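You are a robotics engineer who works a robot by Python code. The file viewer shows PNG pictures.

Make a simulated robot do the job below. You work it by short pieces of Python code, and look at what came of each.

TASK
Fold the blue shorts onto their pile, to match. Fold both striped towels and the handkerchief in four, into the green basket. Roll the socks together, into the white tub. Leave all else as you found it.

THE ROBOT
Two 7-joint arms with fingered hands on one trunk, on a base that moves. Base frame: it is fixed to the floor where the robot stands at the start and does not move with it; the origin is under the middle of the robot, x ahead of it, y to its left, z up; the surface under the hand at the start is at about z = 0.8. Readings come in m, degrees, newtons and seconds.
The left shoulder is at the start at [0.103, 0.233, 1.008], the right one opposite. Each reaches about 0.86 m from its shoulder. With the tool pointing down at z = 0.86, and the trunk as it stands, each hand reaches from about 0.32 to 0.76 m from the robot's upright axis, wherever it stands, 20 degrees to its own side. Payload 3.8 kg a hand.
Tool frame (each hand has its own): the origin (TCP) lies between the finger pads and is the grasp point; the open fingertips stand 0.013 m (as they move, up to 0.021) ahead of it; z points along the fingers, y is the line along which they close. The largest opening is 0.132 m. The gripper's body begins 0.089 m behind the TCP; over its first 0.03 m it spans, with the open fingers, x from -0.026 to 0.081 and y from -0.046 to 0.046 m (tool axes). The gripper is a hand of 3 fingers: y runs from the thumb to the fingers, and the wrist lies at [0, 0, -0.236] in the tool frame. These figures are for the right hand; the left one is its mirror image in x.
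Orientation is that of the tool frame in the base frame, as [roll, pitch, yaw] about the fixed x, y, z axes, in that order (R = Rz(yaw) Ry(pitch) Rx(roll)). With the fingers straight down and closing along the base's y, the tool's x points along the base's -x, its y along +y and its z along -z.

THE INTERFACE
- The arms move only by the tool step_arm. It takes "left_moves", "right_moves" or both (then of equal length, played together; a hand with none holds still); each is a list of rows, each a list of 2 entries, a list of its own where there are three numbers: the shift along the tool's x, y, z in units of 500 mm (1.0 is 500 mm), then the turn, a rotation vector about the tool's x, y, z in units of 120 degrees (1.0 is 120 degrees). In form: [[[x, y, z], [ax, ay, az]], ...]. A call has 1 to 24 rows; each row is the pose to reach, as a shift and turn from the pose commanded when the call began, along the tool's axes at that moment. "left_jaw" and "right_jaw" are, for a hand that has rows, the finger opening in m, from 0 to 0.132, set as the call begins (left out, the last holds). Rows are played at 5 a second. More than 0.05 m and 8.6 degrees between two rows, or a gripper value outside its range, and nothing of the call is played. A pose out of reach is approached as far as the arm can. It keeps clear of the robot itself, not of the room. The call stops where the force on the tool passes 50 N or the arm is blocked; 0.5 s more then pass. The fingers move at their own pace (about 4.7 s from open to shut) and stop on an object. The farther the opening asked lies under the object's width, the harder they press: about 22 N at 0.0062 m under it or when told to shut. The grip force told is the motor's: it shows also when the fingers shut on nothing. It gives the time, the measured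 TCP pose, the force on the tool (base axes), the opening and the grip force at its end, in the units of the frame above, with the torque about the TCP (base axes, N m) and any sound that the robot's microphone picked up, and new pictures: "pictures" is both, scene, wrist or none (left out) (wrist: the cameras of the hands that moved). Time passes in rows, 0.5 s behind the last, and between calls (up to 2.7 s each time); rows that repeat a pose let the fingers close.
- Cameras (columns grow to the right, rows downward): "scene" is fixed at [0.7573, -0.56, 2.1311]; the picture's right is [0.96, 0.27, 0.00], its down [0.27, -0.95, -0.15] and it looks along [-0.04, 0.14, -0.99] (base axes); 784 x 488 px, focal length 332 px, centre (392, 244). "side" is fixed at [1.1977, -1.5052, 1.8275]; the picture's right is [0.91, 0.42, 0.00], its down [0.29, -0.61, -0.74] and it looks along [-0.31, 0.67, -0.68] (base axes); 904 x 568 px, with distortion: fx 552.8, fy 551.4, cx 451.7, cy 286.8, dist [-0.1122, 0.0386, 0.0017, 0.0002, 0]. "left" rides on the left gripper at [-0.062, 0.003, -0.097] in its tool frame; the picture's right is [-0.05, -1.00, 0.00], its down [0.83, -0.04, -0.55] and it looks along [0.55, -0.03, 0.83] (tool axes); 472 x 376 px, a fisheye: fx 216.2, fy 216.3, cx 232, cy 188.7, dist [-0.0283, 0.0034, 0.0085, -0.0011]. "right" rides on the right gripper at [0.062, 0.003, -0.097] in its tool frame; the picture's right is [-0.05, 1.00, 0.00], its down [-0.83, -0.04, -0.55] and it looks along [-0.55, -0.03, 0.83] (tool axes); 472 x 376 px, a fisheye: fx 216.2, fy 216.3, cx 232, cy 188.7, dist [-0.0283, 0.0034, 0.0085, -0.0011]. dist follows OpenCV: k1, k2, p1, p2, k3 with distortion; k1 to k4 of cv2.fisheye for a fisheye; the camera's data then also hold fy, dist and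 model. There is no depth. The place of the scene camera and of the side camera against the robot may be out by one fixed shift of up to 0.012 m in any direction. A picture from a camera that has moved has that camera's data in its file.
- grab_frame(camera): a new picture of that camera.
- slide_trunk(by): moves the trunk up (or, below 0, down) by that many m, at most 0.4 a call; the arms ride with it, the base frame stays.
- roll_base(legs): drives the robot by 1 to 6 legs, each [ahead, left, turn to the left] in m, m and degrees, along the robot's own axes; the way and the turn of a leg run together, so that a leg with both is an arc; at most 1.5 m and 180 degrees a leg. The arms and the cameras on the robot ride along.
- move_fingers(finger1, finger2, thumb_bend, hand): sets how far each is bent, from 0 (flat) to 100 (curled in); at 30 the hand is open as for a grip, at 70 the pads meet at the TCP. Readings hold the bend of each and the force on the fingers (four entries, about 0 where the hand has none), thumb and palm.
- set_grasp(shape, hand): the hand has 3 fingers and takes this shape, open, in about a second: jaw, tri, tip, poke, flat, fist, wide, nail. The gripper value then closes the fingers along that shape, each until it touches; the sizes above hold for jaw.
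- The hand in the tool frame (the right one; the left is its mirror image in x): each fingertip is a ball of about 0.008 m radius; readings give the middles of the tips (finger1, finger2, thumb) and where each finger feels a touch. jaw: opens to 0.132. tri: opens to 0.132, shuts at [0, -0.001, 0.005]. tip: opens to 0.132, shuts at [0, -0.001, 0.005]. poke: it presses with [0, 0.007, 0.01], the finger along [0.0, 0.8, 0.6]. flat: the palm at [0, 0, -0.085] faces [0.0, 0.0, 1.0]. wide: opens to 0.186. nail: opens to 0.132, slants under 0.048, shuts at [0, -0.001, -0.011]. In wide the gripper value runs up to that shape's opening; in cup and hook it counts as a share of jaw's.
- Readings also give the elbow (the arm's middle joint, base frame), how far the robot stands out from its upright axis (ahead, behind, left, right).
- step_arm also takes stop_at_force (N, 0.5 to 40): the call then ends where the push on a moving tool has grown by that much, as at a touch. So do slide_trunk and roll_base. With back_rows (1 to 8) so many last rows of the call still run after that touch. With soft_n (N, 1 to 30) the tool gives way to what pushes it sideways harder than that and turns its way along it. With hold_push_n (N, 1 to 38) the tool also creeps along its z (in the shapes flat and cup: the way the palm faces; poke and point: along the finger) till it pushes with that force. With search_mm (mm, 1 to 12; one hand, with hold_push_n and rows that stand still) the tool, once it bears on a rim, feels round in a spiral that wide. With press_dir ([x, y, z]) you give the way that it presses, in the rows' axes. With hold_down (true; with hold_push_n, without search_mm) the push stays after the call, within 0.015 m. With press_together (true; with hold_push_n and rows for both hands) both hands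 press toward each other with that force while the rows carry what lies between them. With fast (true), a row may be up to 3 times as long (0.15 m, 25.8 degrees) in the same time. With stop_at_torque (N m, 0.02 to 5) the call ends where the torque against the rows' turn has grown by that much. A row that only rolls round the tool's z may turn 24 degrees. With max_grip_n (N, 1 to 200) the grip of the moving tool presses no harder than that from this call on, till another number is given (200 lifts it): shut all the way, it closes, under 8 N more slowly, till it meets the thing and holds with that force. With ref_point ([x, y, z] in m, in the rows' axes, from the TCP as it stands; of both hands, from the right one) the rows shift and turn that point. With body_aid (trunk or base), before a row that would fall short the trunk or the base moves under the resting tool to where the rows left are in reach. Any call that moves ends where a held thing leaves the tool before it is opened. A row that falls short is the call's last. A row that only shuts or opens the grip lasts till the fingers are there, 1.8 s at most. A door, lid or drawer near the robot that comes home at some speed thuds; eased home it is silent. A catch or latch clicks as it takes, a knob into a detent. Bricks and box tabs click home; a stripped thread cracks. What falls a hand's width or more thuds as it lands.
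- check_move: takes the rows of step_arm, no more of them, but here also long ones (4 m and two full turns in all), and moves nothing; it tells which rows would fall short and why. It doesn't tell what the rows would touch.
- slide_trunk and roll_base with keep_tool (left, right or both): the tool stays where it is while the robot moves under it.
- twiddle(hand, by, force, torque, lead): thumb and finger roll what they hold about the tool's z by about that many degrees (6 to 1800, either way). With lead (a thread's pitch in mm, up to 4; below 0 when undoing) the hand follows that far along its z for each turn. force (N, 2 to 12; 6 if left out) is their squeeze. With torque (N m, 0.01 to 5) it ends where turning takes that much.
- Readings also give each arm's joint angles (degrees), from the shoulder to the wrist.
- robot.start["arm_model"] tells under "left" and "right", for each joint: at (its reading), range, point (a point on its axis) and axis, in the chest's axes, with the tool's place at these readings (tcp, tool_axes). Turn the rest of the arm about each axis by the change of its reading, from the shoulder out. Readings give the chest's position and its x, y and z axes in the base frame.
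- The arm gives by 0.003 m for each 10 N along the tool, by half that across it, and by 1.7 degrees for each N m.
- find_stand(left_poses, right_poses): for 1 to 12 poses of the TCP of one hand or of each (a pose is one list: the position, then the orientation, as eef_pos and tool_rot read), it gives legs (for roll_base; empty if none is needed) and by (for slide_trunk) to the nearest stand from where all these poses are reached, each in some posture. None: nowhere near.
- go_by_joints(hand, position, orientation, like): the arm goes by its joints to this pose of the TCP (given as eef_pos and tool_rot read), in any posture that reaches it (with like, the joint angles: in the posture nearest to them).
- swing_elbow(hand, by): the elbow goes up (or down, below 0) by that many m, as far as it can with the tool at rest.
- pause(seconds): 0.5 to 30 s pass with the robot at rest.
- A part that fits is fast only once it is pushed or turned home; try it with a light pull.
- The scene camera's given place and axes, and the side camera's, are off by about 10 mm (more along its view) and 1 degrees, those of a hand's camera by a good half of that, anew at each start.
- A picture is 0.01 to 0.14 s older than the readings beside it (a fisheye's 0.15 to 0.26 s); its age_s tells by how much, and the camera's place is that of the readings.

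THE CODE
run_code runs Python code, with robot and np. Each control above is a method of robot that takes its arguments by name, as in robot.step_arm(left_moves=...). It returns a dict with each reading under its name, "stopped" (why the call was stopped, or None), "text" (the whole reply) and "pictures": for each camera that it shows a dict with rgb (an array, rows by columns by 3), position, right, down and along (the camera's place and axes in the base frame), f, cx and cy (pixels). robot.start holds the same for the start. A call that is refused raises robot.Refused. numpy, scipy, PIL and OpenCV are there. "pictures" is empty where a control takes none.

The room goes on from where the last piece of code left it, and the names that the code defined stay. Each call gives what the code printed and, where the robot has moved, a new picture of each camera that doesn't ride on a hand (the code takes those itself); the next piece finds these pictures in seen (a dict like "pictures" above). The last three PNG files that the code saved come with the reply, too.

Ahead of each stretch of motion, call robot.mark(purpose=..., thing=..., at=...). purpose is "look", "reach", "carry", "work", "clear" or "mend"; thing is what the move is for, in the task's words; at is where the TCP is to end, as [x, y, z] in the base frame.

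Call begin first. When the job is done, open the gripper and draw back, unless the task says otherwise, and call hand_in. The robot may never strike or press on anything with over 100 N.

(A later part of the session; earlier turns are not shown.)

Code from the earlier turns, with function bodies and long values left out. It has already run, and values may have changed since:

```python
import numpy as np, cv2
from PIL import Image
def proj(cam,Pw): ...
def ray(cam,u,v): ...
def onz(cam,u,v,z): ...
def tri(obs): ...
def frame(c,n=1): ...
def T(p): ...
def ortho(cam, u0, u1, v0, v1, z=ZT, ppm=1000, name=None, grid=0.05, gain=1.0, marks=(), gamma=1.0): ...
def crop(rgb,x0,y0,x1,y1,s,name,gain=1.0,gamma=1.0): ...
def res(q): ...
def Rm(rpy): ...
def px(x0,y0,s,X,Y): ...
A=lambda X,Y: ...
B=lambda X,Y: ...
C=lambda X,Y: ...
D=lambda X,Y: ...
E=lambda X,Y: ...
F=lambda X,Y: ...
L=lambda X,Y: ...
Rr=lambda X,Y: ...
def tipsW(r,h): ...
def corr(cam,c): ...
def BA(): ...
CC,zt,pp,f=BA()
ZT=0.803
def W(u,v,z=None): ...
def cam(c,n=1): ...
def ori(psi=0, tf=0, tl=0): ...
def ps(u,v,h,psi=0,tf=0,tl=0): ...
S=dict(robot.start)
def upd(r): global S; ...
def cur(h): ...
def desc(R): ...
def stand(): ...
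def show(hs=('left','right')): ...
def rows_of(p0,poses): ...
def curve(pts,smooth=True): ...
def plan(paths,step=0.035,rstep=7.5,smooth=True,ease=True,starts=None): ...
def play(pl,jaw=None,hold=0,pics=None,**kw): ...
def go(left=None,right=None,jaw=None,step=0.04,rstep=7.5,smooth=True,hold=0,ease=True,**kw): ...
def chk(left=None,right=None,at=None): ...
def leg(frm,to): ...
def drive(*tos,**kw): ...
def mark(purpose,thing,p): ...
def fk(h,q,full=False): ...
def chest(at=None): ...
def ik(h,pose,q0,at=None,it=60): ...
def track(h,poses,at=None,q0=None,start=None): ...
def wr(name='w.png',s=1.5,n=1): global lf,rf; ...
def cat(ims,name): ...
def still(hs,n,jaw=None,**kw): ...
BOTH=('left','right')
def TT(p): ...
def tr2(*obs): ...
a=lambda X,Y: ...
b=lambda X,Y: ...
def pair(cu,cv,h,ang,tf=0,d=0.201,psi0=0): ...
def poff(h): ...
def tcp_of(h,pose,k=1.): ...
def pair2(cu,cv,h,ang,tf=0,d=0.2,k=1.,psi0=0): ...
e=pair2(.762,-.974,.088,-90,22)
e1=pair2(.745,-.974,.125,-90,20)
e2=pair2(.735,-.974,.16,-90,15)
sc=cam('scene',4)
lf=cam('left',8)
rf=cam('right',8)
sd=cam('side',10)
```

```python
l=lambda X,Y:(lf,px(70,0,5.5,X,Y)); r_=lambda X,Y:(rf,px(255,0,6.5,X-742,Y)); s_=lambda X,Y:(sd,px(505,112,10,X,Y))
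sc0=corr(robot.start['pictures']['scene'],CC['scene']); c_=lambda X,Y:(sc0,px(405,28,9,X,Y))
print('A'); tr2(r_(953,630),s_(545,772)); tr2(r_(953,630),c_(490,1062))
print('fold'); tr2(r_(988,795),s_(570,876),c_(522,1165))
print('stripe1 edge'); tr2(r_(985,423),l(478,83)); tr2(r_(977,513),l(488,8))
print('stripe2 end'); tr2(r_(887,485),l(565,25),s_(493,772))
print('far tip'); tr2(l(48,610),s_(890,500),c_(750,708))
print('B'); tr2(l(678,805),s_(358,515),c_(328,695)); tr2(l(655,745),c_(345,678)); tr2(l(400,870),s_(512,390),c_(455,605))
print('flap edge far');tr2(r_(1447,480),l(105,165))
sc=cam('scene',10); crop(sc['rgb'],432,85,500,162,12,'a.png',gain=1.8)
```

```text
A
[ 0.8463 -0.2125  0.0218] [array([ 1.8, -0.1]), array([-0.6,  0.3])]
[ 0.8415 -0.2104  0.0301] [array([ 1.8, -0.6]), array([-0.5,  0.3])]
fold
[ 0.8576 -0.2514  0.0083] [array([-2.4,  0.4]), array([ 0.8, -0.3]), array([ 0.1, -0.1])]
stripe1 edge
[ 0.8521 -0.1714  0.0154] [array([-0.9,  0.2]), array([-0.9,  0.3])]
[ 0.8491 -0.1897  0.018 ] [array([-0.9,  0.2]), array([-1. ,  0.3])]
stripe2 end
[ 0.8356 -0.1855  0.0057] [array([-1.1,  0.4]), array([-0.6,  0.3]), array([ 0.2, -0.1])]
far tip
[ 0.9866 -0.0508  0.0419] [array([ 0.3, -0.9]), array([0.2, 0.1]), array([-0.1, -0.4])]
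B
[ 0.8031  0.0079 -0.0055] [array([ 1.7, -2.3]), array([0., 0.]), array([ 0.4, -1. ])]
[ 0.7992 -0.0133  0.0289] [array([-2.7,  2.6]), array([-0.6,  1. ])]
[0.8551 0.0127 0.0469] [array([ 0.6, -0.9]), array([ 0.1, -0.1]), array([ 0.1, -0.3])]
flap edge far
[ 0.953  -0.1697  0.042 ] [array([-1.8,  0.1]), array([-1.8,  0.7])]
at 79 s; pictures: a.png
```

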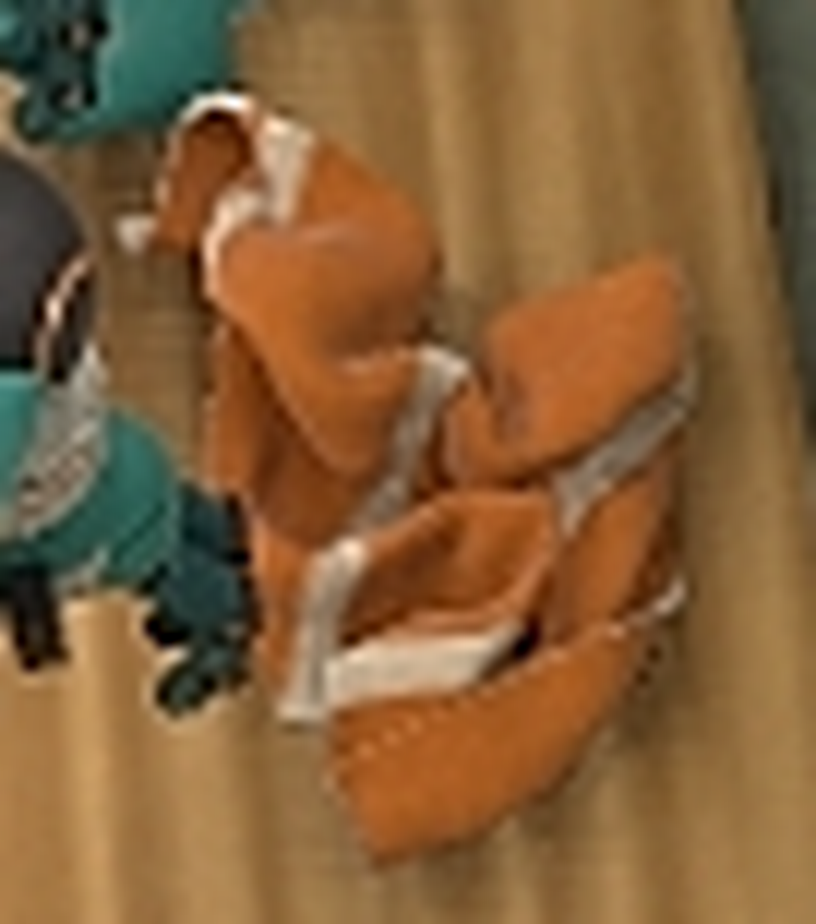

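```python
eL=ps(.79,-.003,.085,-20,10); eR=ps(.853,-.228,.08,18,20,-10)
track('left',[eL,ps(.808,-.003,.015,-20,10)]);track('right',[eR,ps(.87,-.23,.03,18,20,-10)])
mark('reach','orange striped towel',eR)
go(left=eL,right=eR,jaw=0.045); show()
lf=cam('left',5);rf=cam('right',5)
cat([crop(lf['rgb'],110,40,350,280,3,'a.png',gain=1.5),crop(rf['rgb'],120,40,360,280,3,'a.png',gain=1.5)],'a.png')
```

```text
l [ 0.79  -0.003  0.085] [-20.  10.  -0.] [133  49 -85  64 -82  87 -67] OK
l [ 0.808 -0.003  0.015] [-20.  10.  -0.] [127  46 -87  61 -84  80 -68] OK
r [ 0.853 -0.228  0.08 ] [ 18.  20. -10.] [133  35 -84  48  82 -86 -65] OK
r [ 0.87 -0.23  0.03] [ 18.  20. -10.] [128  32 -85  42  81 -81 -68] OK
left joints allow a turn about the tool's z of: [100.0, -240.0] | right joints allow a turn about the tool's z of: [240.0, -100.0]
L [ 0.7899 -0.004   0.085 ] [-19.9  10.    0.3] F [-0.4  0.1  0. ] w 0.0452 g 0.0 q [132  49 -84  64 -83  88 -66]
R [ 0.853  -0.2291  0.0795] [ 18.   20.  -10.1] F [ 0.6 -0.6 -0.1] w 0.0445 g 0.1 q [132  35 -83  48  81 -86 -65]
t 82.7 stand [ 0.112 -0.137  0.55 ] stopped None
at 83 s; pictures: scene, side, a.png
```

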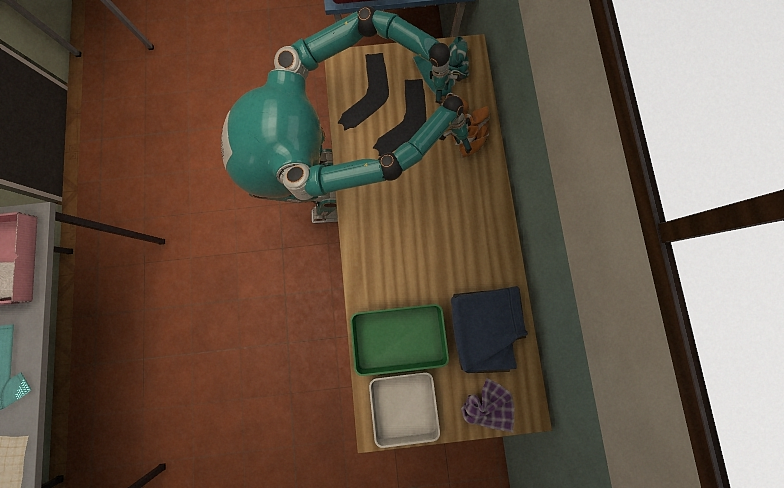

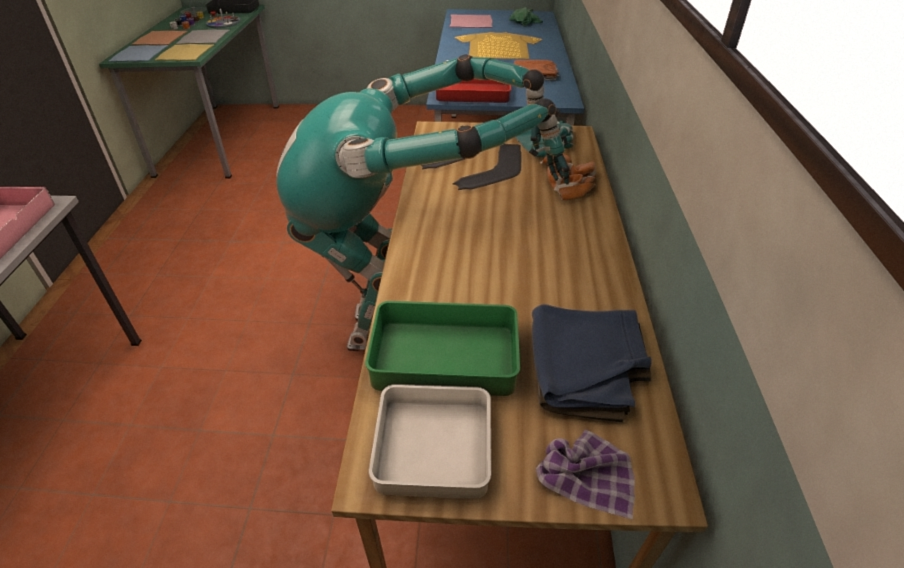

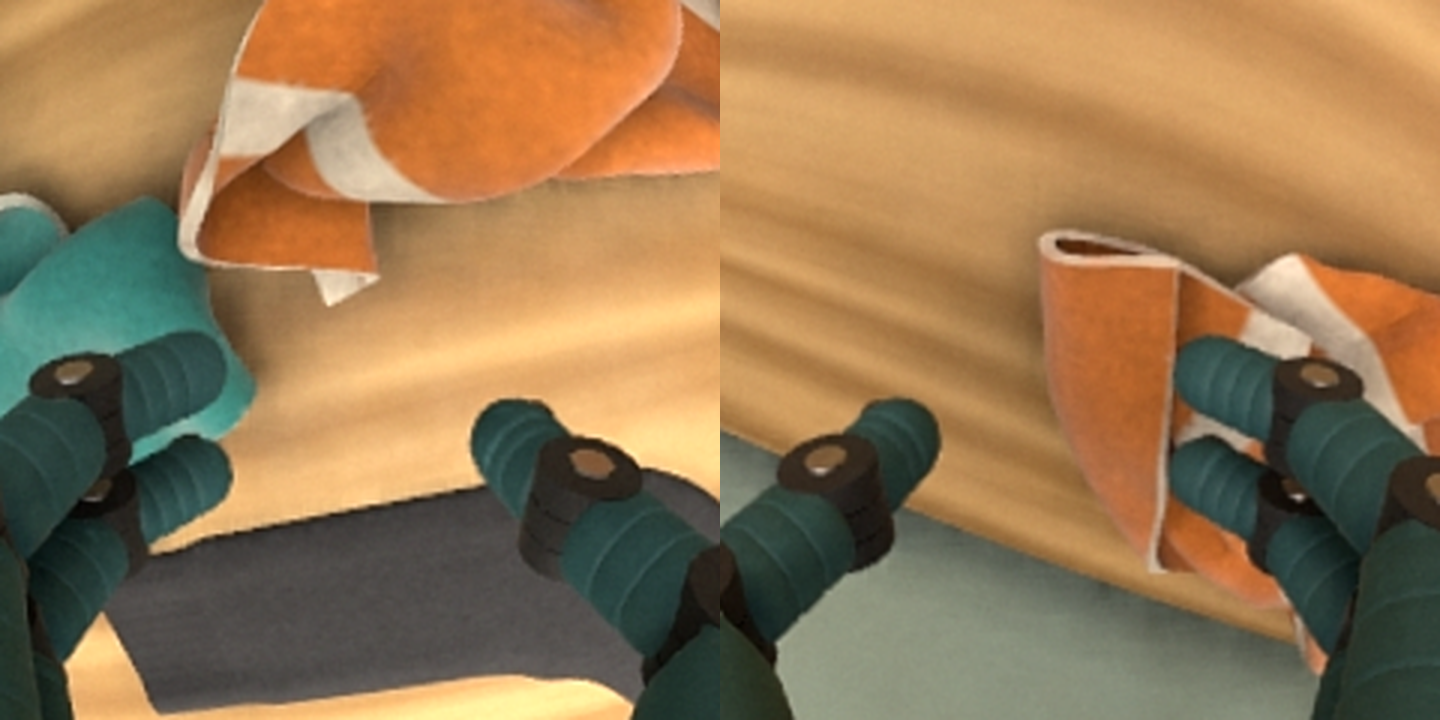

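```python
r2=lambda X,Y:(rf,px(120,40,3,X-720,Y))
print('A'); tr2(r2(1178,263),s_(545,772),c_(490,1062))
print('fold'); tr2(r2(1042,243),s_(570,876),c_(522,1165))
for nm,X,Y in[('edge',1172,340),('edge',1167,420),('edge',1160,500),('edge',1155,570),('s1',1250,305),('s1',1310,340),('fold',1045,330),('fold',1065,430)]:
    print(nm,X,Y,[TT(onz(rf,*r2(X,Y)[1],ZT+h)).round(3)[:2] for h in(.01,.02,.03,.04)])
print(np.array([TT(p) for p in tipsW(S,'right')]).round(4))
for X,Y in[(545,1035),(600,1025),(650,1008),(700,988)]: print([TT(onz(sc0,*c_(X,Y)[1],ZT+h)).round(3)[:2] for h in(.02,.03,.04)])
```

```text
A
[ 0.8456 -0.2112  0.0225] [array([3.8, 5.8]), array([-0.8, -0.1]), array([0.2, 1.2])]
fold
[ 0.8572 -0.2514  0.0083] [array([ 0. , -3.4]), array([ 0.7, -0.3]), array([-0. , -0.2])]
edge 1172 340 [array([ 0.876, -0.207]), array([ 0.868, -0.208]), array([ 0.859, -0.21 ]), array([ 0.851, -0.211])]
edge 1167 420 [array([ 0.909, -0.196]), array([ 0.898, -0.198]), array([ 0.888, -0.201]), array([ 0.877, -0.203])]
edge 1160 500 [array([ 0.951, -0.183]), array([ 0.938, -0.186]), array([ 0.924, -0.189]), array([ 0.911, -0.192])]
edge 1155 570 [array([ 1.002, -0.166]), array([ 0.985, -0.17 ]), array([ 0.968, -0.175]), array([ 0.951, -0.179])]
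s1 1250 305 [array([ 0.854, -0.191]), array([ 0.847, -0.194]), array([ 0.84 , -0.197]), array([ 0.834, -0.199])]
s1 1310 340 [array([ 0.857, -0.171]), array([ 0.85 , -0.175]), array([ 0.843, -0.179]), array([ 0.836, -0.183])]
fold 1045 330 [array([ 0.89 , -0.243]), array([ 0.881, -0.242]), array([ 0.871, -0.241]), array([ 0.862, -0.24 ])]
fold 1065 430 [array([ 0.932, -0.226]), array([ 0.919, -0.226]), array([ 0.907, -0.227]), array([ 0.895, -0.227])]
[[ 0.8357 -0.2058  0.064 ]
 [ 0.8575 -0.1971  0.0704]
 [ 0.8625 -0.2585  0.0842]]
[array([ 0.874, -0.194]), array([ 0.871, -0.199]), array([ 0.868, -0.203])]
[array([ 0.9  , -0.192]), array([ 0.897, -0.196]), array([ 0.894, -0.201])]
[array([ 0.925, -0.186]), array([ 0.922, -0.191]), array([ 0.918, -0.195])]
[array([ 0.95 , -0.179]), array([ 0.946, -0.183]), array([ 0.943, -0.188])]
at 83 s; pictures: none, as the robot has not moved
```

```python
e0=ps(.869,-.2185,.0335,18,20,-10); e1=ps(.874,-.233,.035,18,20,-10)
mark('reach','orange striped towel',e1)
go(right=[ps(.864,-.219,.055,18,20,-10),e0],step=0.015); show(['right'])
rf=cam('right',2); a=crop(rf['rgb'],120,40,360,280,2.5,'a.png',gain=1.5)
go(right=e1,step=0.003,jaw=0,hold=4,ease=False); show(['right'])
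rf=cam('right',2); cat([a,crop(rf['rgb'],120,40,360,280,2.5,'a.png',gain=1.5)],'a.png')
```

```text
right joints allow a turn about the tool's z of: [240.0, -100.0]
R [ 0.8692 -0.218   0.0338] [ 17.9  20.1 -10.1] F [ 0.5 -0.6  0.1] w 0.0445 g 0.1 q [128  29 -83  39  79 -82 -68]
t 84.2 stand [ 0.112 -0.137  0.55 ] stopped None
right joints allow a turn about the tool's z of: [240.0, -100.0]
R [ 0.8741 -0.2331  0.0344] [ 17.9  20.  -10.1] F [ 0.4 -0.5 -0.4] w 0.0 g 22.2 q [128  30 -83  39  79 -82 -69]
t 86.6 stand [ 0.112 -0.137  0.55 ] stopped None
at 87 s; pictures: scene, side, a.png
```

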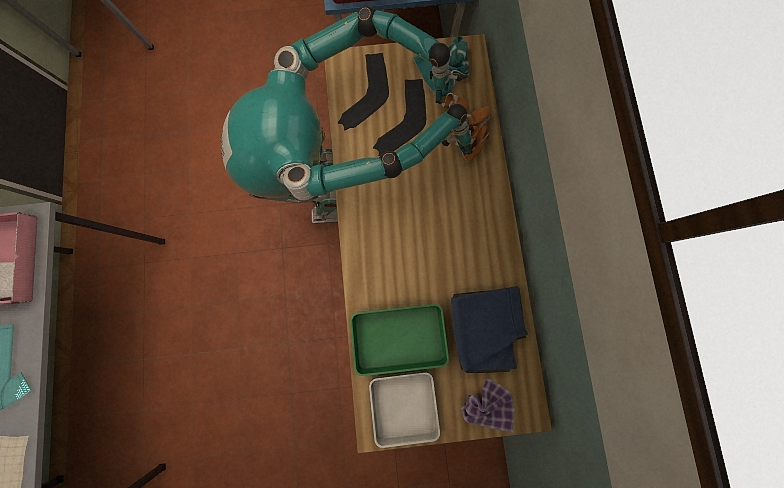

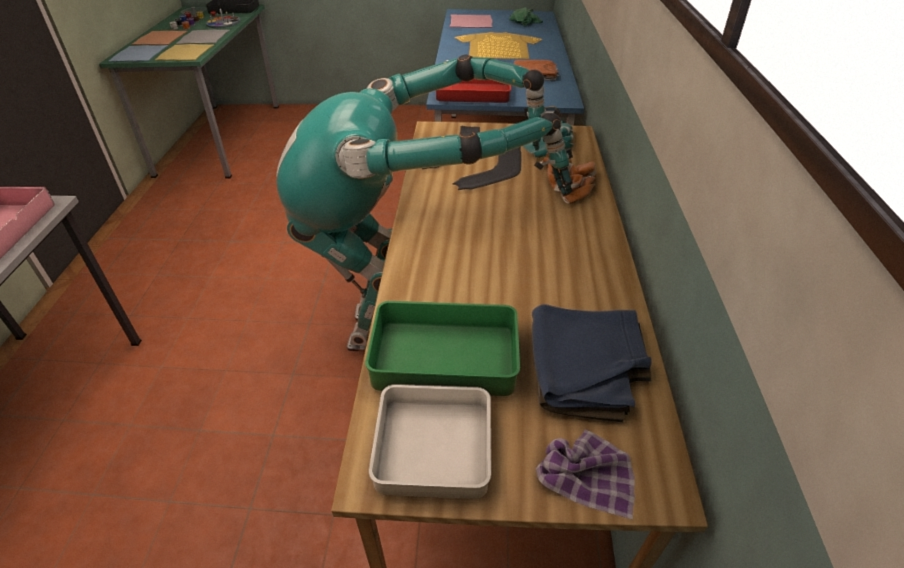

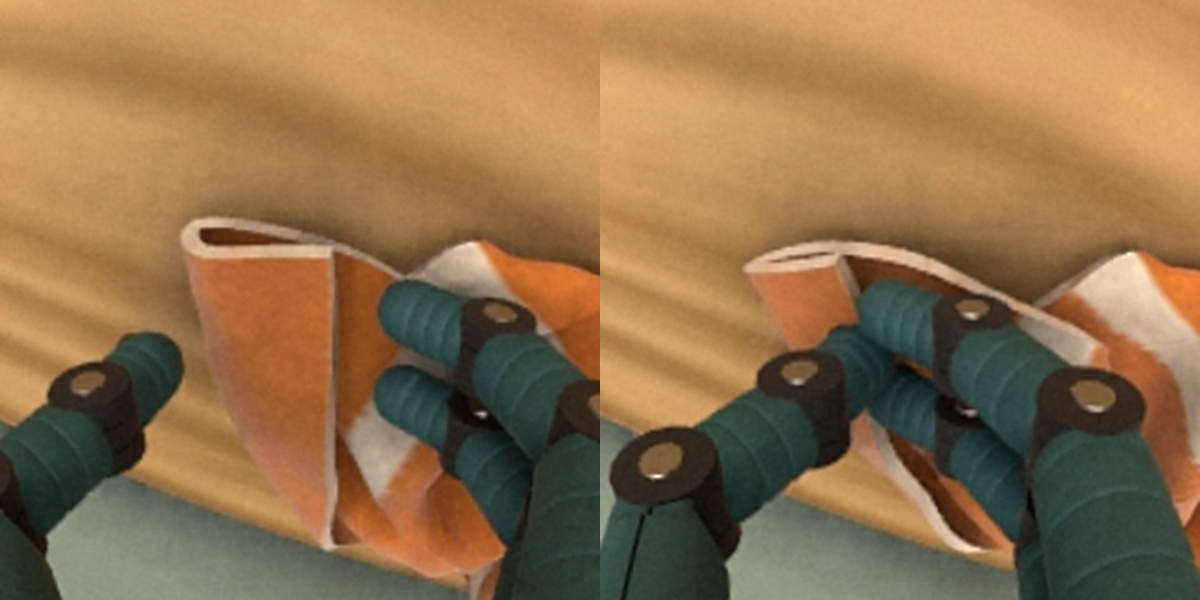

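```python
rf=cam('right',8); lf=cam('left',6); sd=cam('side',8)
cat([crop(rf['rgb'],165,115,295,275,5,'a.png',gain=1.9),crop(sd['rgb'],545,160,605,210,14,'a.png',gain=1.8)],'a.png')
print(S['right_fingertips'],S['right_finger forces'],S['right_bend'])
print(np.array([TT(p) for p in tipsW(S,'right')]).round(4))
Image.fromarray(lf['rgb']).resize((944,752)).save('b.png')
```

```text
[[0.0126, 0.0021, 0.0049], [-0.0121, 0.0011, 0.0048], [0.0001, -0.0027, 0.0042]] [0.0, 0.0, 0.0, 0.1, 0.0, 0.1] [72.0, 72.0, 70.0]
[[ 0.8638 -0.2361  0.0259]
 [ 0.8864 -0.2289  0.0329]
 [ 0.8761 -0.2363  0.0312]]
at 87 s; pictures: a.png, b.png
```

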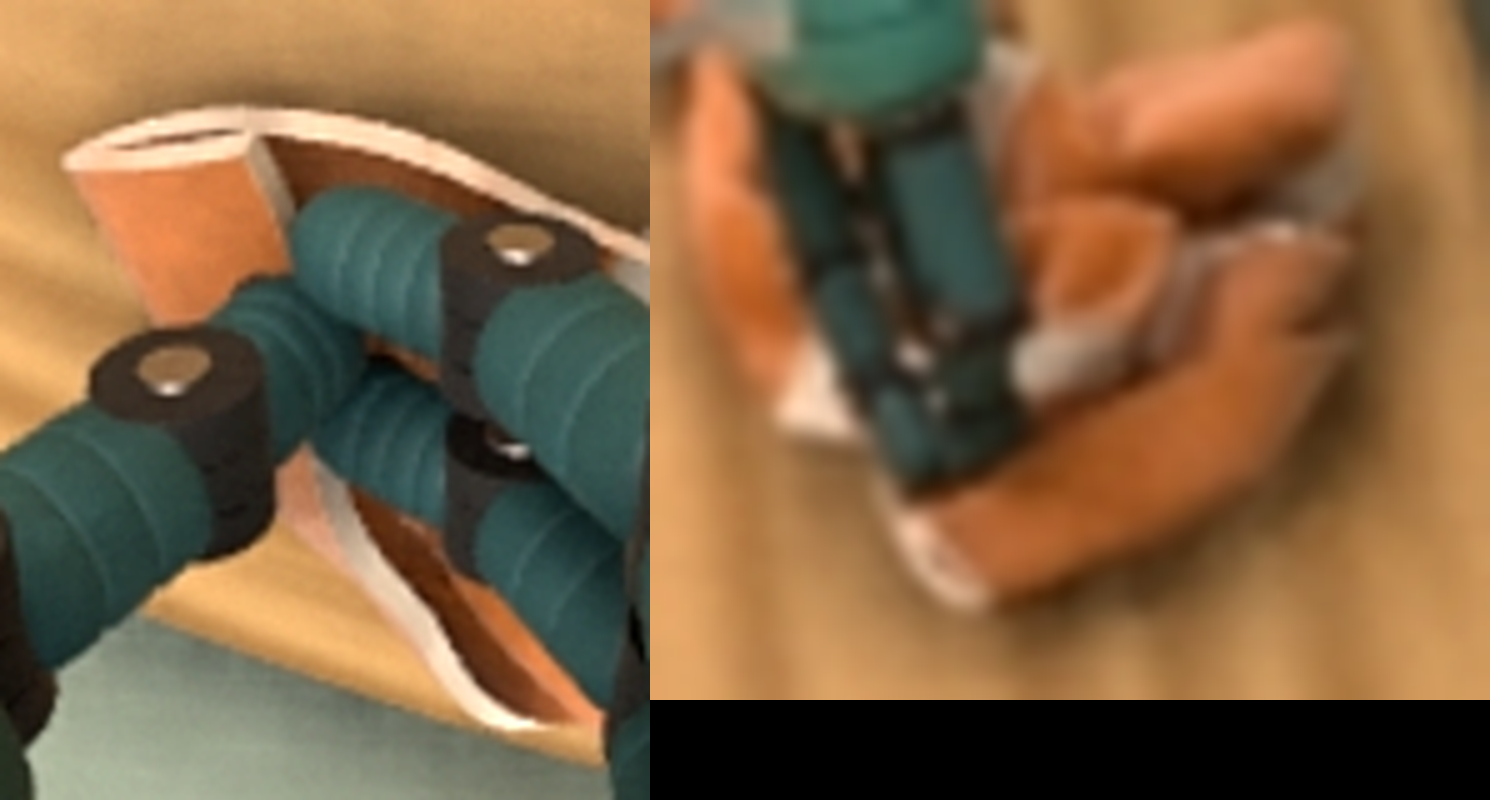

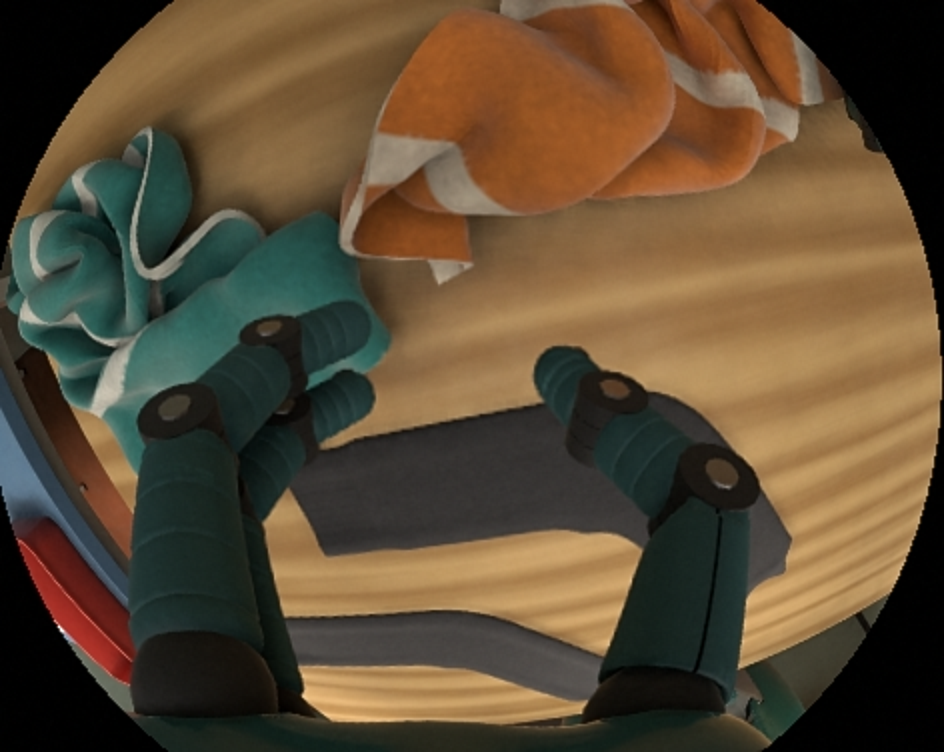

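```python
l2=lambda X,Y:(lf,px(0,0,2,X,Y)); c2=lambda X,Y:(sc,px(432,85,12,X,Y))
tr2(l2(440,281),c2(125,228)); tr2(l2(470,263),c2(150,243)); tr2(l2(347,250),c2(205,105)); tr2(l2(372,160),c2(290,130));tr2(l2(490,214),c2(212,262))
for nm,X,Y in[('rim',360,254),('rim',410,258),('rim end',470,262),('fold',467,218),('tip',440,281),('teal',385,340),('teal',350,265)]:
    print(nm,X,Y,[TT(onz(lf,*l2(X,Y)[1],ZT+h)).round(3)[:2] for h in(.003,.01,.02,.03)])
cat([crop(lf['rgb'],155,55,275,175,6,'a.png',gain=2.0),ortho(lf,0.75,0.89,-0.07,0.07,z=ZT+.015,ppm=5100,gain=2,grid=0.02)],'a.png')
```

```text
[0.8034 0.0046 0.0029] [array([ 0.4, -0.9]), array([-0.1, -0.2])]
[ 0.8088 -0.0114  0.0172] [array([ 0. , -0.1]), array([-0., -0.])]
[0.8308 0.0299 0.0344] [array([ 0.5, -1.1]), array([-0.1, -0.2])]
[0.8568 0.0072 0.0488] [array([0.1, 0.7]), array([ 0.1, -0. ])]
[ 0.8272 -0.0253  0.025 ] [array([ 0.2, -1.2]), array([-0.2, -0.1])]
rim 360 254 [array([0.826, 0.036]), array([0.826, 0.034]), array([0.826, 0.031]), array([0.827, 0.028])]
rim 410 258 [array([0.817, 0.015]), array([0.817, 0.013]), array([0.818, 0.011]), array([0.819, 0.009])]
rim end 470 262 [array([ 0.807, -0.01 ]), array([ 0.808, -0.011]), array([ 0.809, -0.012]), array([ 0.811, -0.012])]
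fold 467 218 [array([ 0.827, -0.015]), array([ 0.827, -0.015]), array([ 0.827, -0.016]), array([ 0.827, -0.016])]
tip 440 281 [array([0.803, 0.005]), array([0.804, 0.004]), array([0.805, 0.002]), array([0.807, 0.001])]
teal 385 340 [array([0.783, 0.039]), array([0.785, 0.037]), array([0.788, 0.033]), array([0.79, 0.03])]
teal 350 265 [array([0.823, 0.043]), array([0.823, 0.04 ]), array([0.823, 0.037]), array([0.824, 0.033])]
at 87 s; pictures: a.png
```

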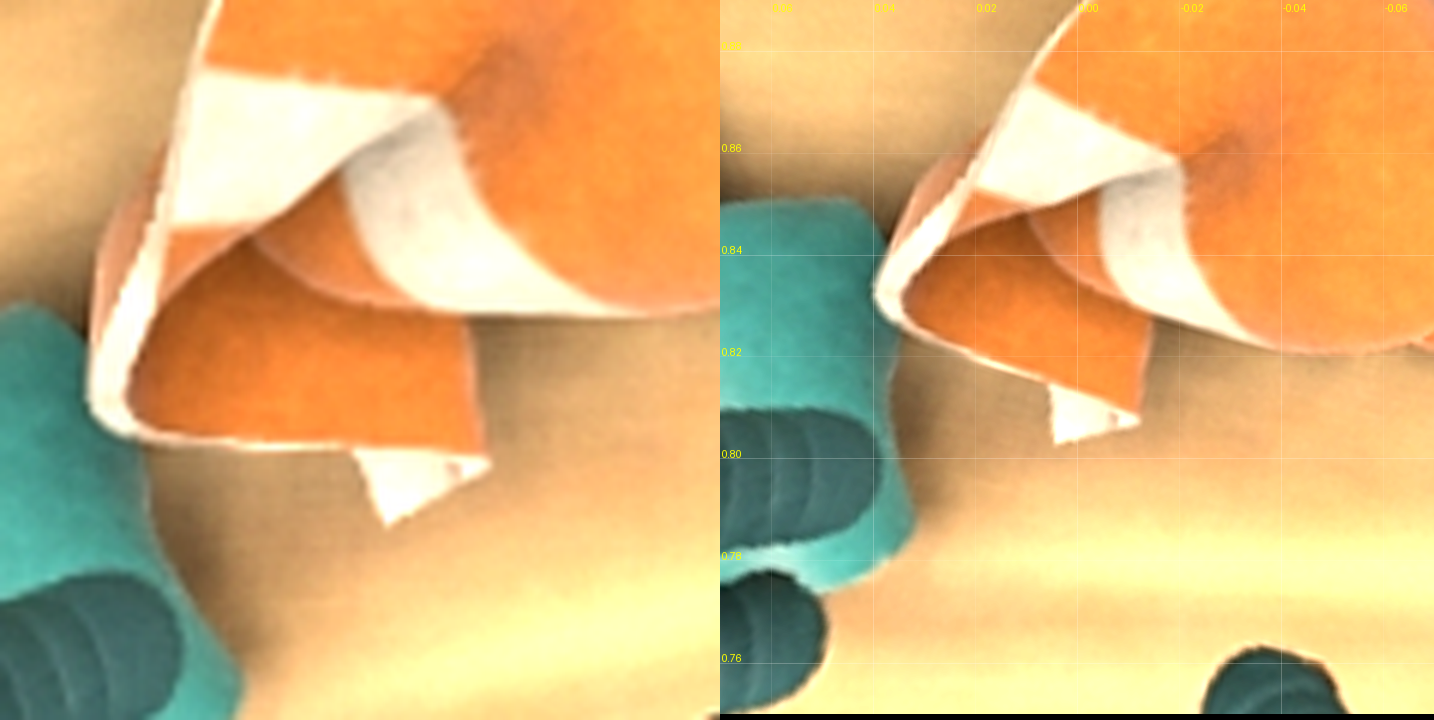

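```python
r3=lambda X,Y:(rf,px(165,115,5,X,Y)); s3=lambda X,Y:(sd,px(545,160,14,X-650,Y))
pf=tr2(r3(62,160),s3(975,608))
for X,Y in[(62,160),(140,320),(250,135),(290,210)]: print([TT(onz(rf,*r3(X,Y)[1],ZT+h)).round(3)[:2] for h in(.005,.01,.015,.02)])
```

```text
[ 0.8753 -0.2764  0.0118] [array([ 0.2, -5.3]), array([ 0.8, -0.7])]
[array([ 0.887, -0.279]), array([ 0.882, -0.277]), array([ 0.877, -0.275]), array([ 0.872, -0.273])]
[array([ 0.917, -0.264]), array([ 0.911, -0.263]), array([ 0.904, -0.261]), array([ 0.897, -0.26 ])]
[array([ 0.871, -0.253]), array([ 0.867, -0.252]), array([ 0.862, -0.251]), array([ 0.858, -0.25 ])]
[array([ 0.882, -0.245]), array([ 0.877, -0.244]), array([ 0.872, -0.244]), array([ 0.867, -0.243])]
at 87 s; pictures: none, as the robot has not moved
```

```python
e0=ps(.893,-.254,.028,27,19,13)
track('right',[e0,ps(.895,-.254,.016,27,19,13)])
mark('mend','orange striped towel',e0)
go(right=[ps(.882,-.24,.046,22,20,0),ps(.889,-.252,.04,27,19,12),e0],step=0.008,rstep=4,jaw=0.042); show(['right'])
still(['right'],6,hold_push_n=6); show(['right']); print(np.array([TT(p) for p in tipsW(S,'right')]).round(4))
rf=cam('right',2); a=crop(rf['rgb'],120,40,360,280,2.5,'a.png',gain=1.5)
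```

```text
r [ 0.893 -0.254  0.028] [27. 19. 13.] [121  40 -71  40  92 -72 -91] OK
r [ 0.895 -0.254  0.016] [27. 19. 13.] [120  40 -71  39  92 -71 -91] OK
right joints allow a turn about the tool's z of: [260.0, -80.0]
R [ 0.8931 -0.2541  0.028 ] [27.  18.9 13.6] F [ 0.6 -1.   0.7] w 0.0418 g 0.0 q [120  40 -69  40  91 -73 -91]
t 88.9 stand [ 0.112 -0.137  0.55 ] stopped None
R [ 0.8964 -0.2511  0.0196] [27.1 18.9 13.5] F [-0.5 -1.2  4.5] w 0.0422 g 0.1 q [120  38 -69  36  90 -72 -93]
t 90.3 stand [ 0.112 -0.137  0.55 ] stopped None
[[ 0.8757 -0.2302  0.0123]
 [ 0.8945 -0.2188  0.0211]
 [ 0.9118 -0.2764  0.014 ]]
at 90 s; pictures: scene, side, a.png
```

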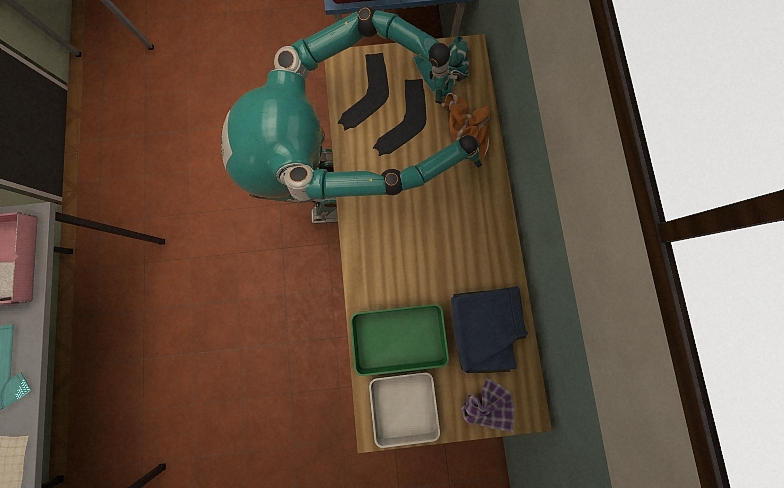

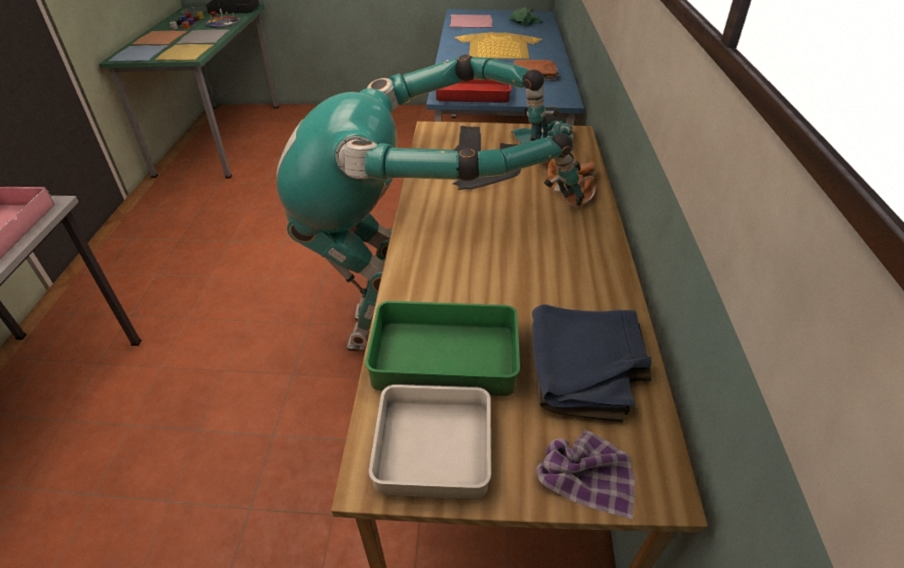

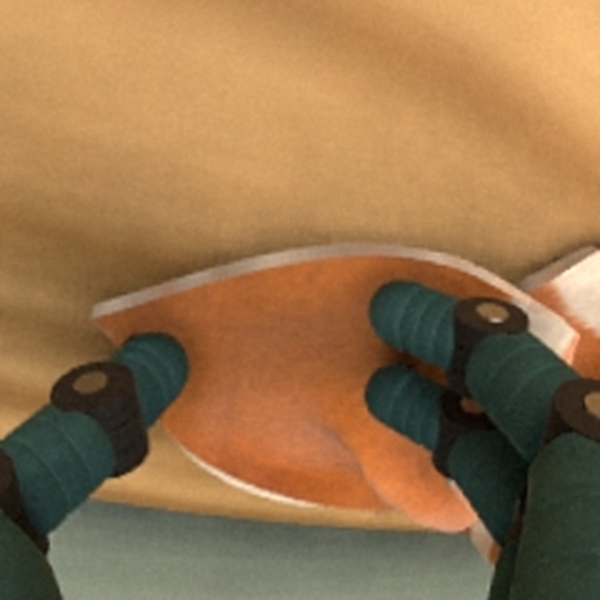

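```python
still(['right'],9,jaw=0,hold_push_n=6); show(['right']); print(S['right_fingertips'])
rf=cam('right',2); a=crop(rf['rgb'],120,40,360,280,2.5,'a.png',gain=1.5)
```

```text
R [ 0.8976 -0.2497  0.0181] [27.1 18.9 13.6] F [-1.  -0.4  6.3] w 0.0 g 21.9 q [120  38 -69  36  90 -72 -93]
t 94.4 stand [ 0.112 -0.137  0.55 ] stopped None
[[0.0122, 0.0131, 0.0015], [-0.0121, 0.0002, 0.0052], [-0.0007, 0.0014, 0.0013]]
at 94 s; pictures: scene, side, a.png
```

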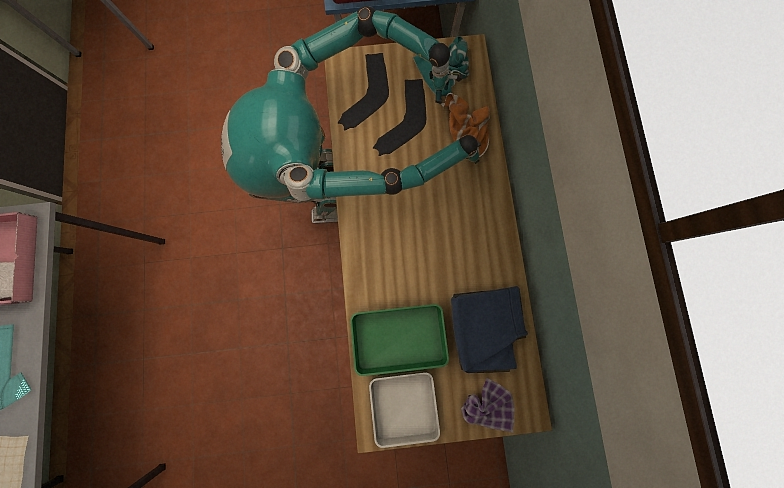

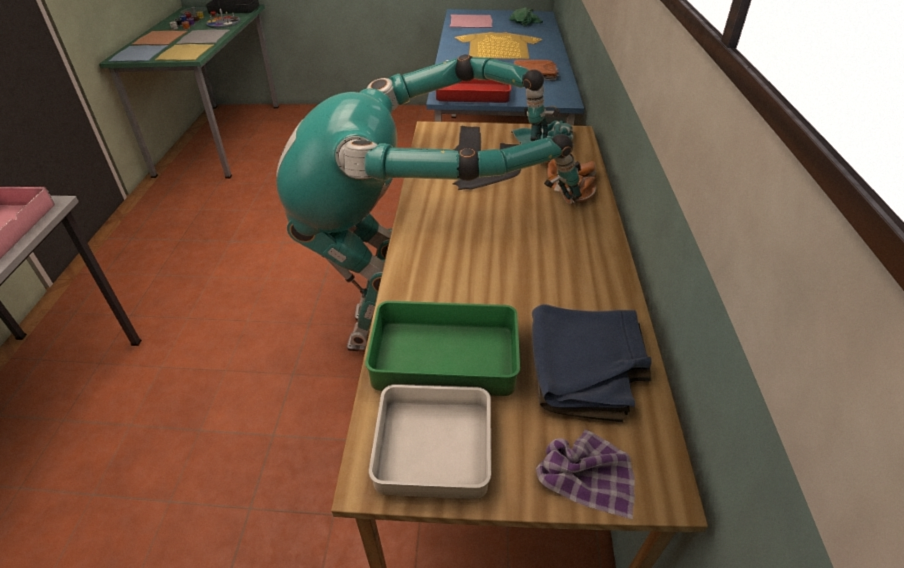

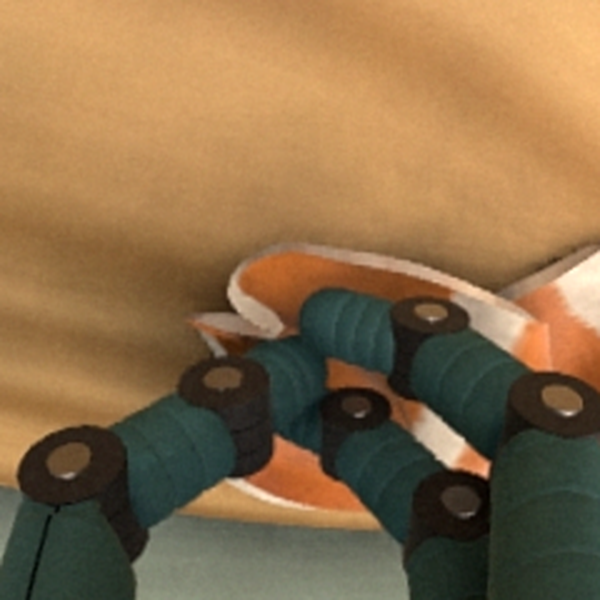

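```python
mark('carry','orange striped towel',ps(.66,-.3,.55))
go(right=[ps(.885,-.255,.05,27,21,12),ps(.865,-.265,.10,25,26,10)],step=0.02); show(['right']); print(S['right_fingertips'])
rf=cam('right',2); a=crop(rf['rgb'],120,40,360,280,2.5,'a.png',gain=1.5)
```

```text
right joints allow a turn about the tool's z of: [250.0, -90.0]
R [ 0.8654 -0.2661  0.0966] [25.1 26.1  9.6] F [ 0.2 -0.3  0.4] w 0.0003 g 3.0 q [123  52 -69  64  83 -75 -74]
t 96.1 stand [ 0.112 -0.137  0.55 ] stopped None
[[0.0116, 0.0139, 0.0035], [-0.0125, 0.002, 0.0038], [-0.0005, 0.0006, 0.0012]]
at 96 s; pictures: scene, side, a.png
```

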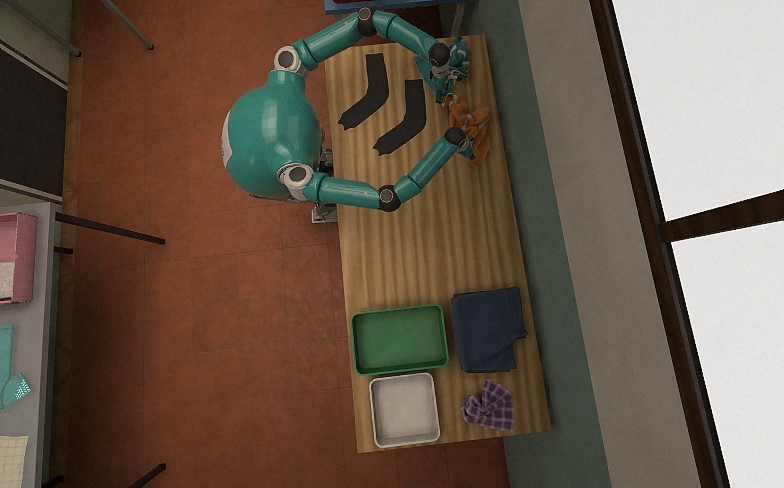

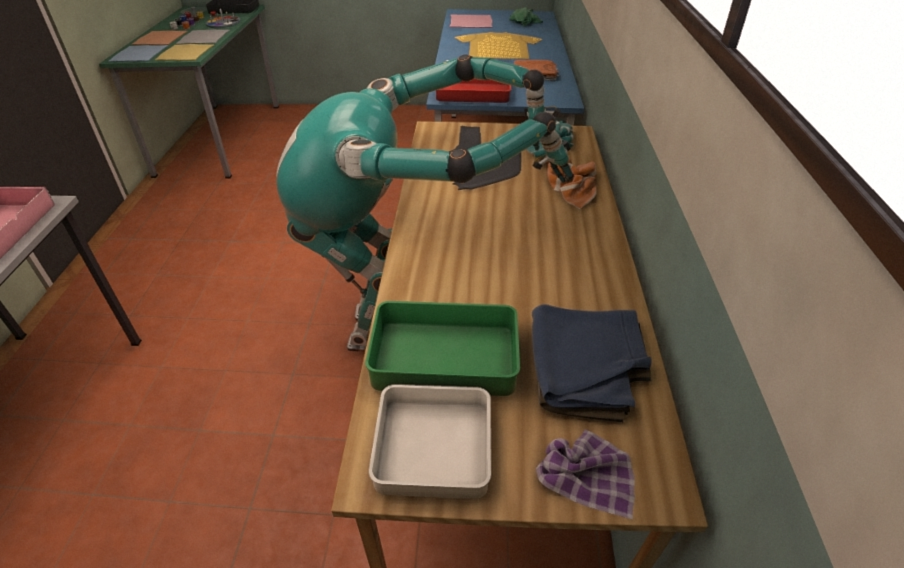

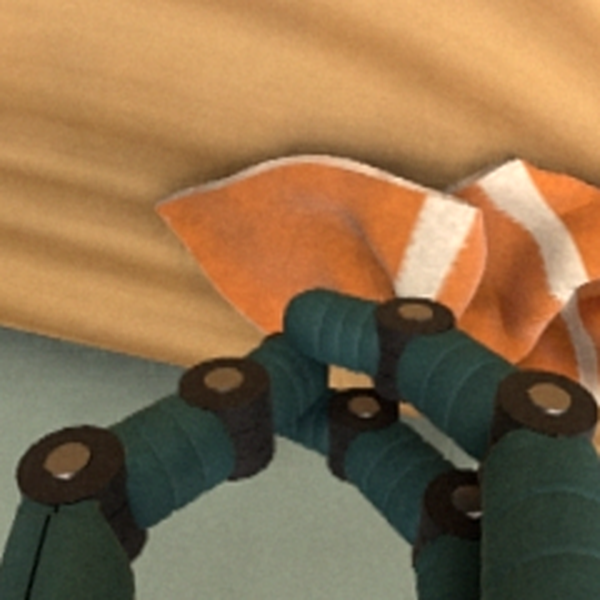

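```python
rf=cam('right',4); sc=cam('scene',6); sd=cam('side',6)
cat([ortho(rf,0.78,1.02,-0.34,-0.1,z=ZT+.004,ppm=2200,gain=1.6,grid=0.02),ortho(sd,0.78,1.02,-0.34,-0.1,z=ZT+.004,ppm=2200,gain=1.6,grid=0.02)],'a.png')
at=(0.118,-0.15,26)
track('right',[cur('right'),ps(.9,-.26,.06,-60),ps(.9,-.26,.015,-60)],at)
```

```text
r [ 0.865 -0.266  0.097] [25.1 26.1  9.6] [110  98 -67  96  88 -72 -62] OK
r [ 0.9  -0.26  0.06] [-60.  -0.   0.] [ 117   69  -70   45   91 -100   -1] OK
r [ 0.9   -0.26   0.015] [-60.  -0.   0.] [112  70 -70  48  92 -95   0] OK
at 96 s; pictures: a.png
```

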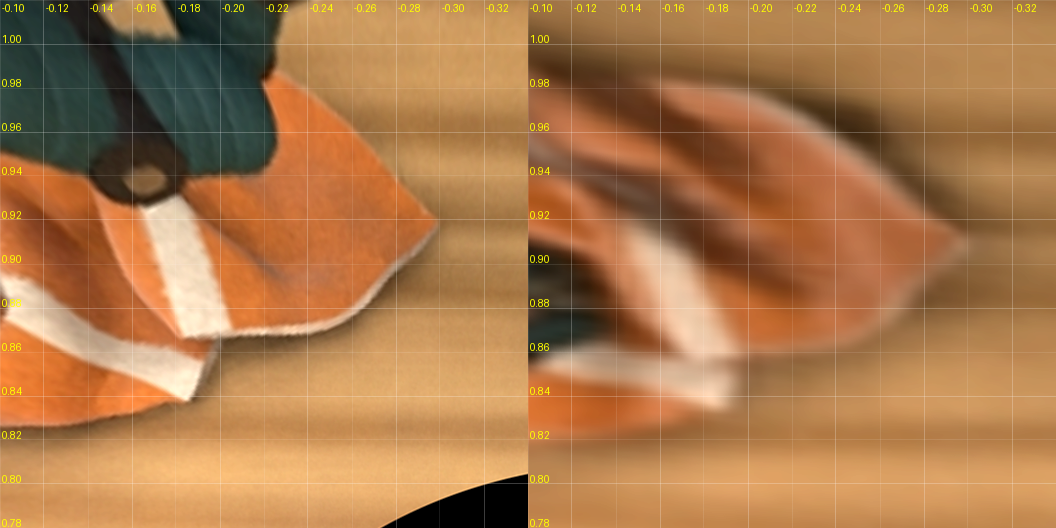

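```python
mark('mend','orange striped towel',ps(.912,-.267,.015))
go(left=[ps(.72,0,.14,-35,18),ps(.60,0.0,.24,-50,30)],right=[ps(.866,-.266,.093,0,22,6),ps(.868,-.266,.085,-30,17,2)],jaw={'right':0.056,'left':0.06})
drive((0.116,-0.15,26),keep_tool='right'); show()
go(right=ps(.910,-.268,.05,-45)); show(['right'])
rf=cam('right',2); a=crop(rf['rgb'],120,40,360,280,2.2,'a.png',gain=1.5)
cat([a,ortho(rf,0.82,1.0,-0.36,-0.18,z=ZT+.004,ppm=2900,gain=1.6,grid=0.02,marks=[T(p) for p in tipsW(S,'right')])],'a.png')
```

```text
left joints allow a turn about the tool's z of: [110.0, -230.0] | right joints allow a turn about the tool's z of: [200.0, -140.0]
L [0.499  0.1821 0.2395] [-24.7  27.1  12.5] F [-0.3 -0.1  0.4] w 0.0595 g 0.1 q [152  73 -75 118 -81  95 -62]
R [ 0.8679 -0.2683  0.0848] [-29.9  17.1   2.4] F [ 0.5 -0.1 -0.4] w 0.0551 g 0.1 q [115  89 -70  84  89 -85 -12]
t 102.6 stand [ 0.116 -0.152 25.95 ] stopped None
right joints allow a turn about the tool's z of: [190.0, -150.0]
R [ 0.9098 -0.2681  0.0496] [-44.9  -0.    0.1] F [ 0.4 -0.4  0. ] w 0.0551 g 0.1 q [118  67 -73  38  92 -98 -21]
t 104.0 stand [ 0.116 -0.152 25.95 ] stopped None
at 104 s; pictures: scene, side, a.png
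```

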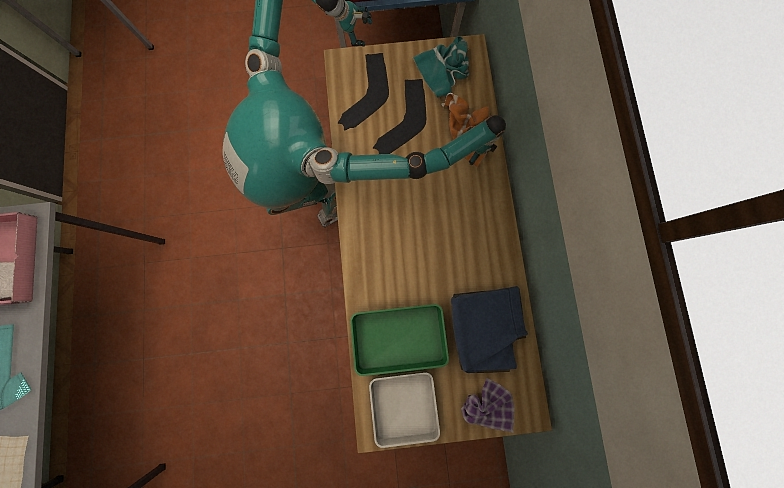

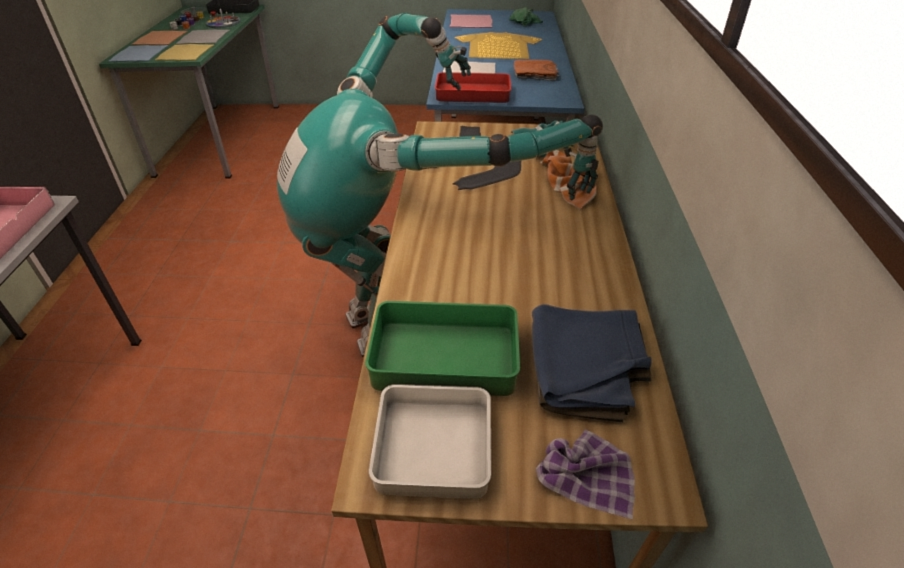

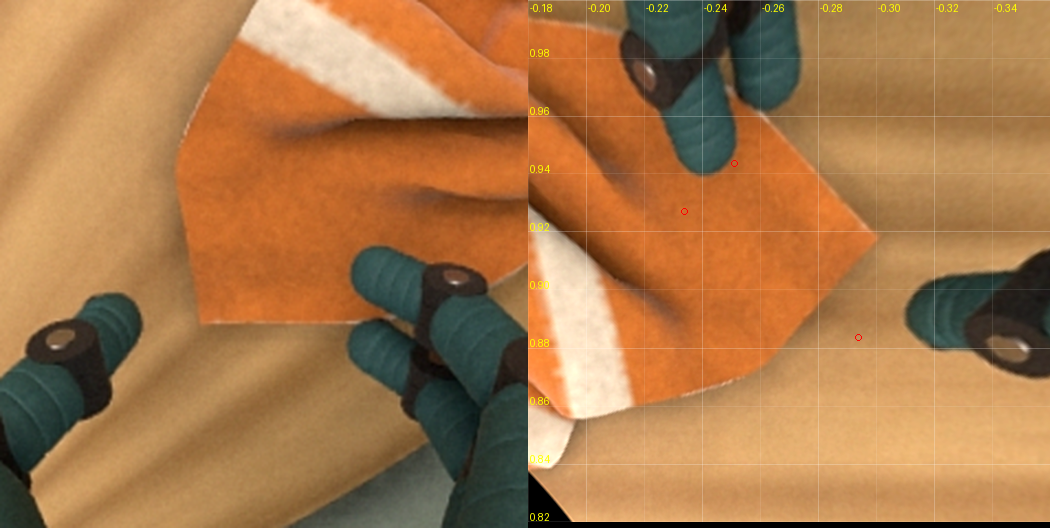

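```python
def pinch(hs,f=7,n=None):
    still(hs,5,hold_push_n=f); show(hs)
    w=max(S[h+'_gripper_width'] for h in hs)
    still(hs,n or int(np.ceil(w/0.028*5))+1,jaw=0,hold_push_n=f); show(hs)
    for h in hs: print(S[h+'_fingertips'])
def wz(hs=BOTH,s=2.3,name='a.png',gain=1.5,extra=[]):
    global lf,rf
    ims=[]
    if 'left' in hs: lf=cam('left',2); ims.append(crop(lf['rgb'],92,30,372,290,s,name,gain=gain))
    if 'right' in hs: rf=cam('right',2); ims.append(crop(rf['rgb'],92,30,372,290,s,name,gain=gain))
    cat(ims+extra,name)
go(right=ps(.913,-.264,.022,-46),step=0.02)
pinch(['right']); wz(['right'])
```

```text
right joints allow a turn about the tool's z of: [190.0, -150.0]
R [ 0.9136 -0.2634  0.0159] [-45.9   0.2  -0.1] F [ 0.6 -0.4  4.9] w 0.0558 g 0.0 q [115  66 -72  38  91 -95 -19]
t 106.3 stand [ 0.116 -0.152 25.95 ] stopped None
R [ 0.9138 -0.2627  0.0154] [-45.9   0.2  -0.1] F [0.6 0.7 7.1] w 0.0037 g 22.4 q [115  65 -72  38  91 -95 -19]
t 111.2 stand [ 0.116 -0.152 25.95 ] stopped None
[[0.0113, 0.0152, 0.0044], [-0.0116, 0.0137, 0.0047], [-0.0008, -0.005, 0.0037]]
at 111 s; pictures: scene, side, a.png
```

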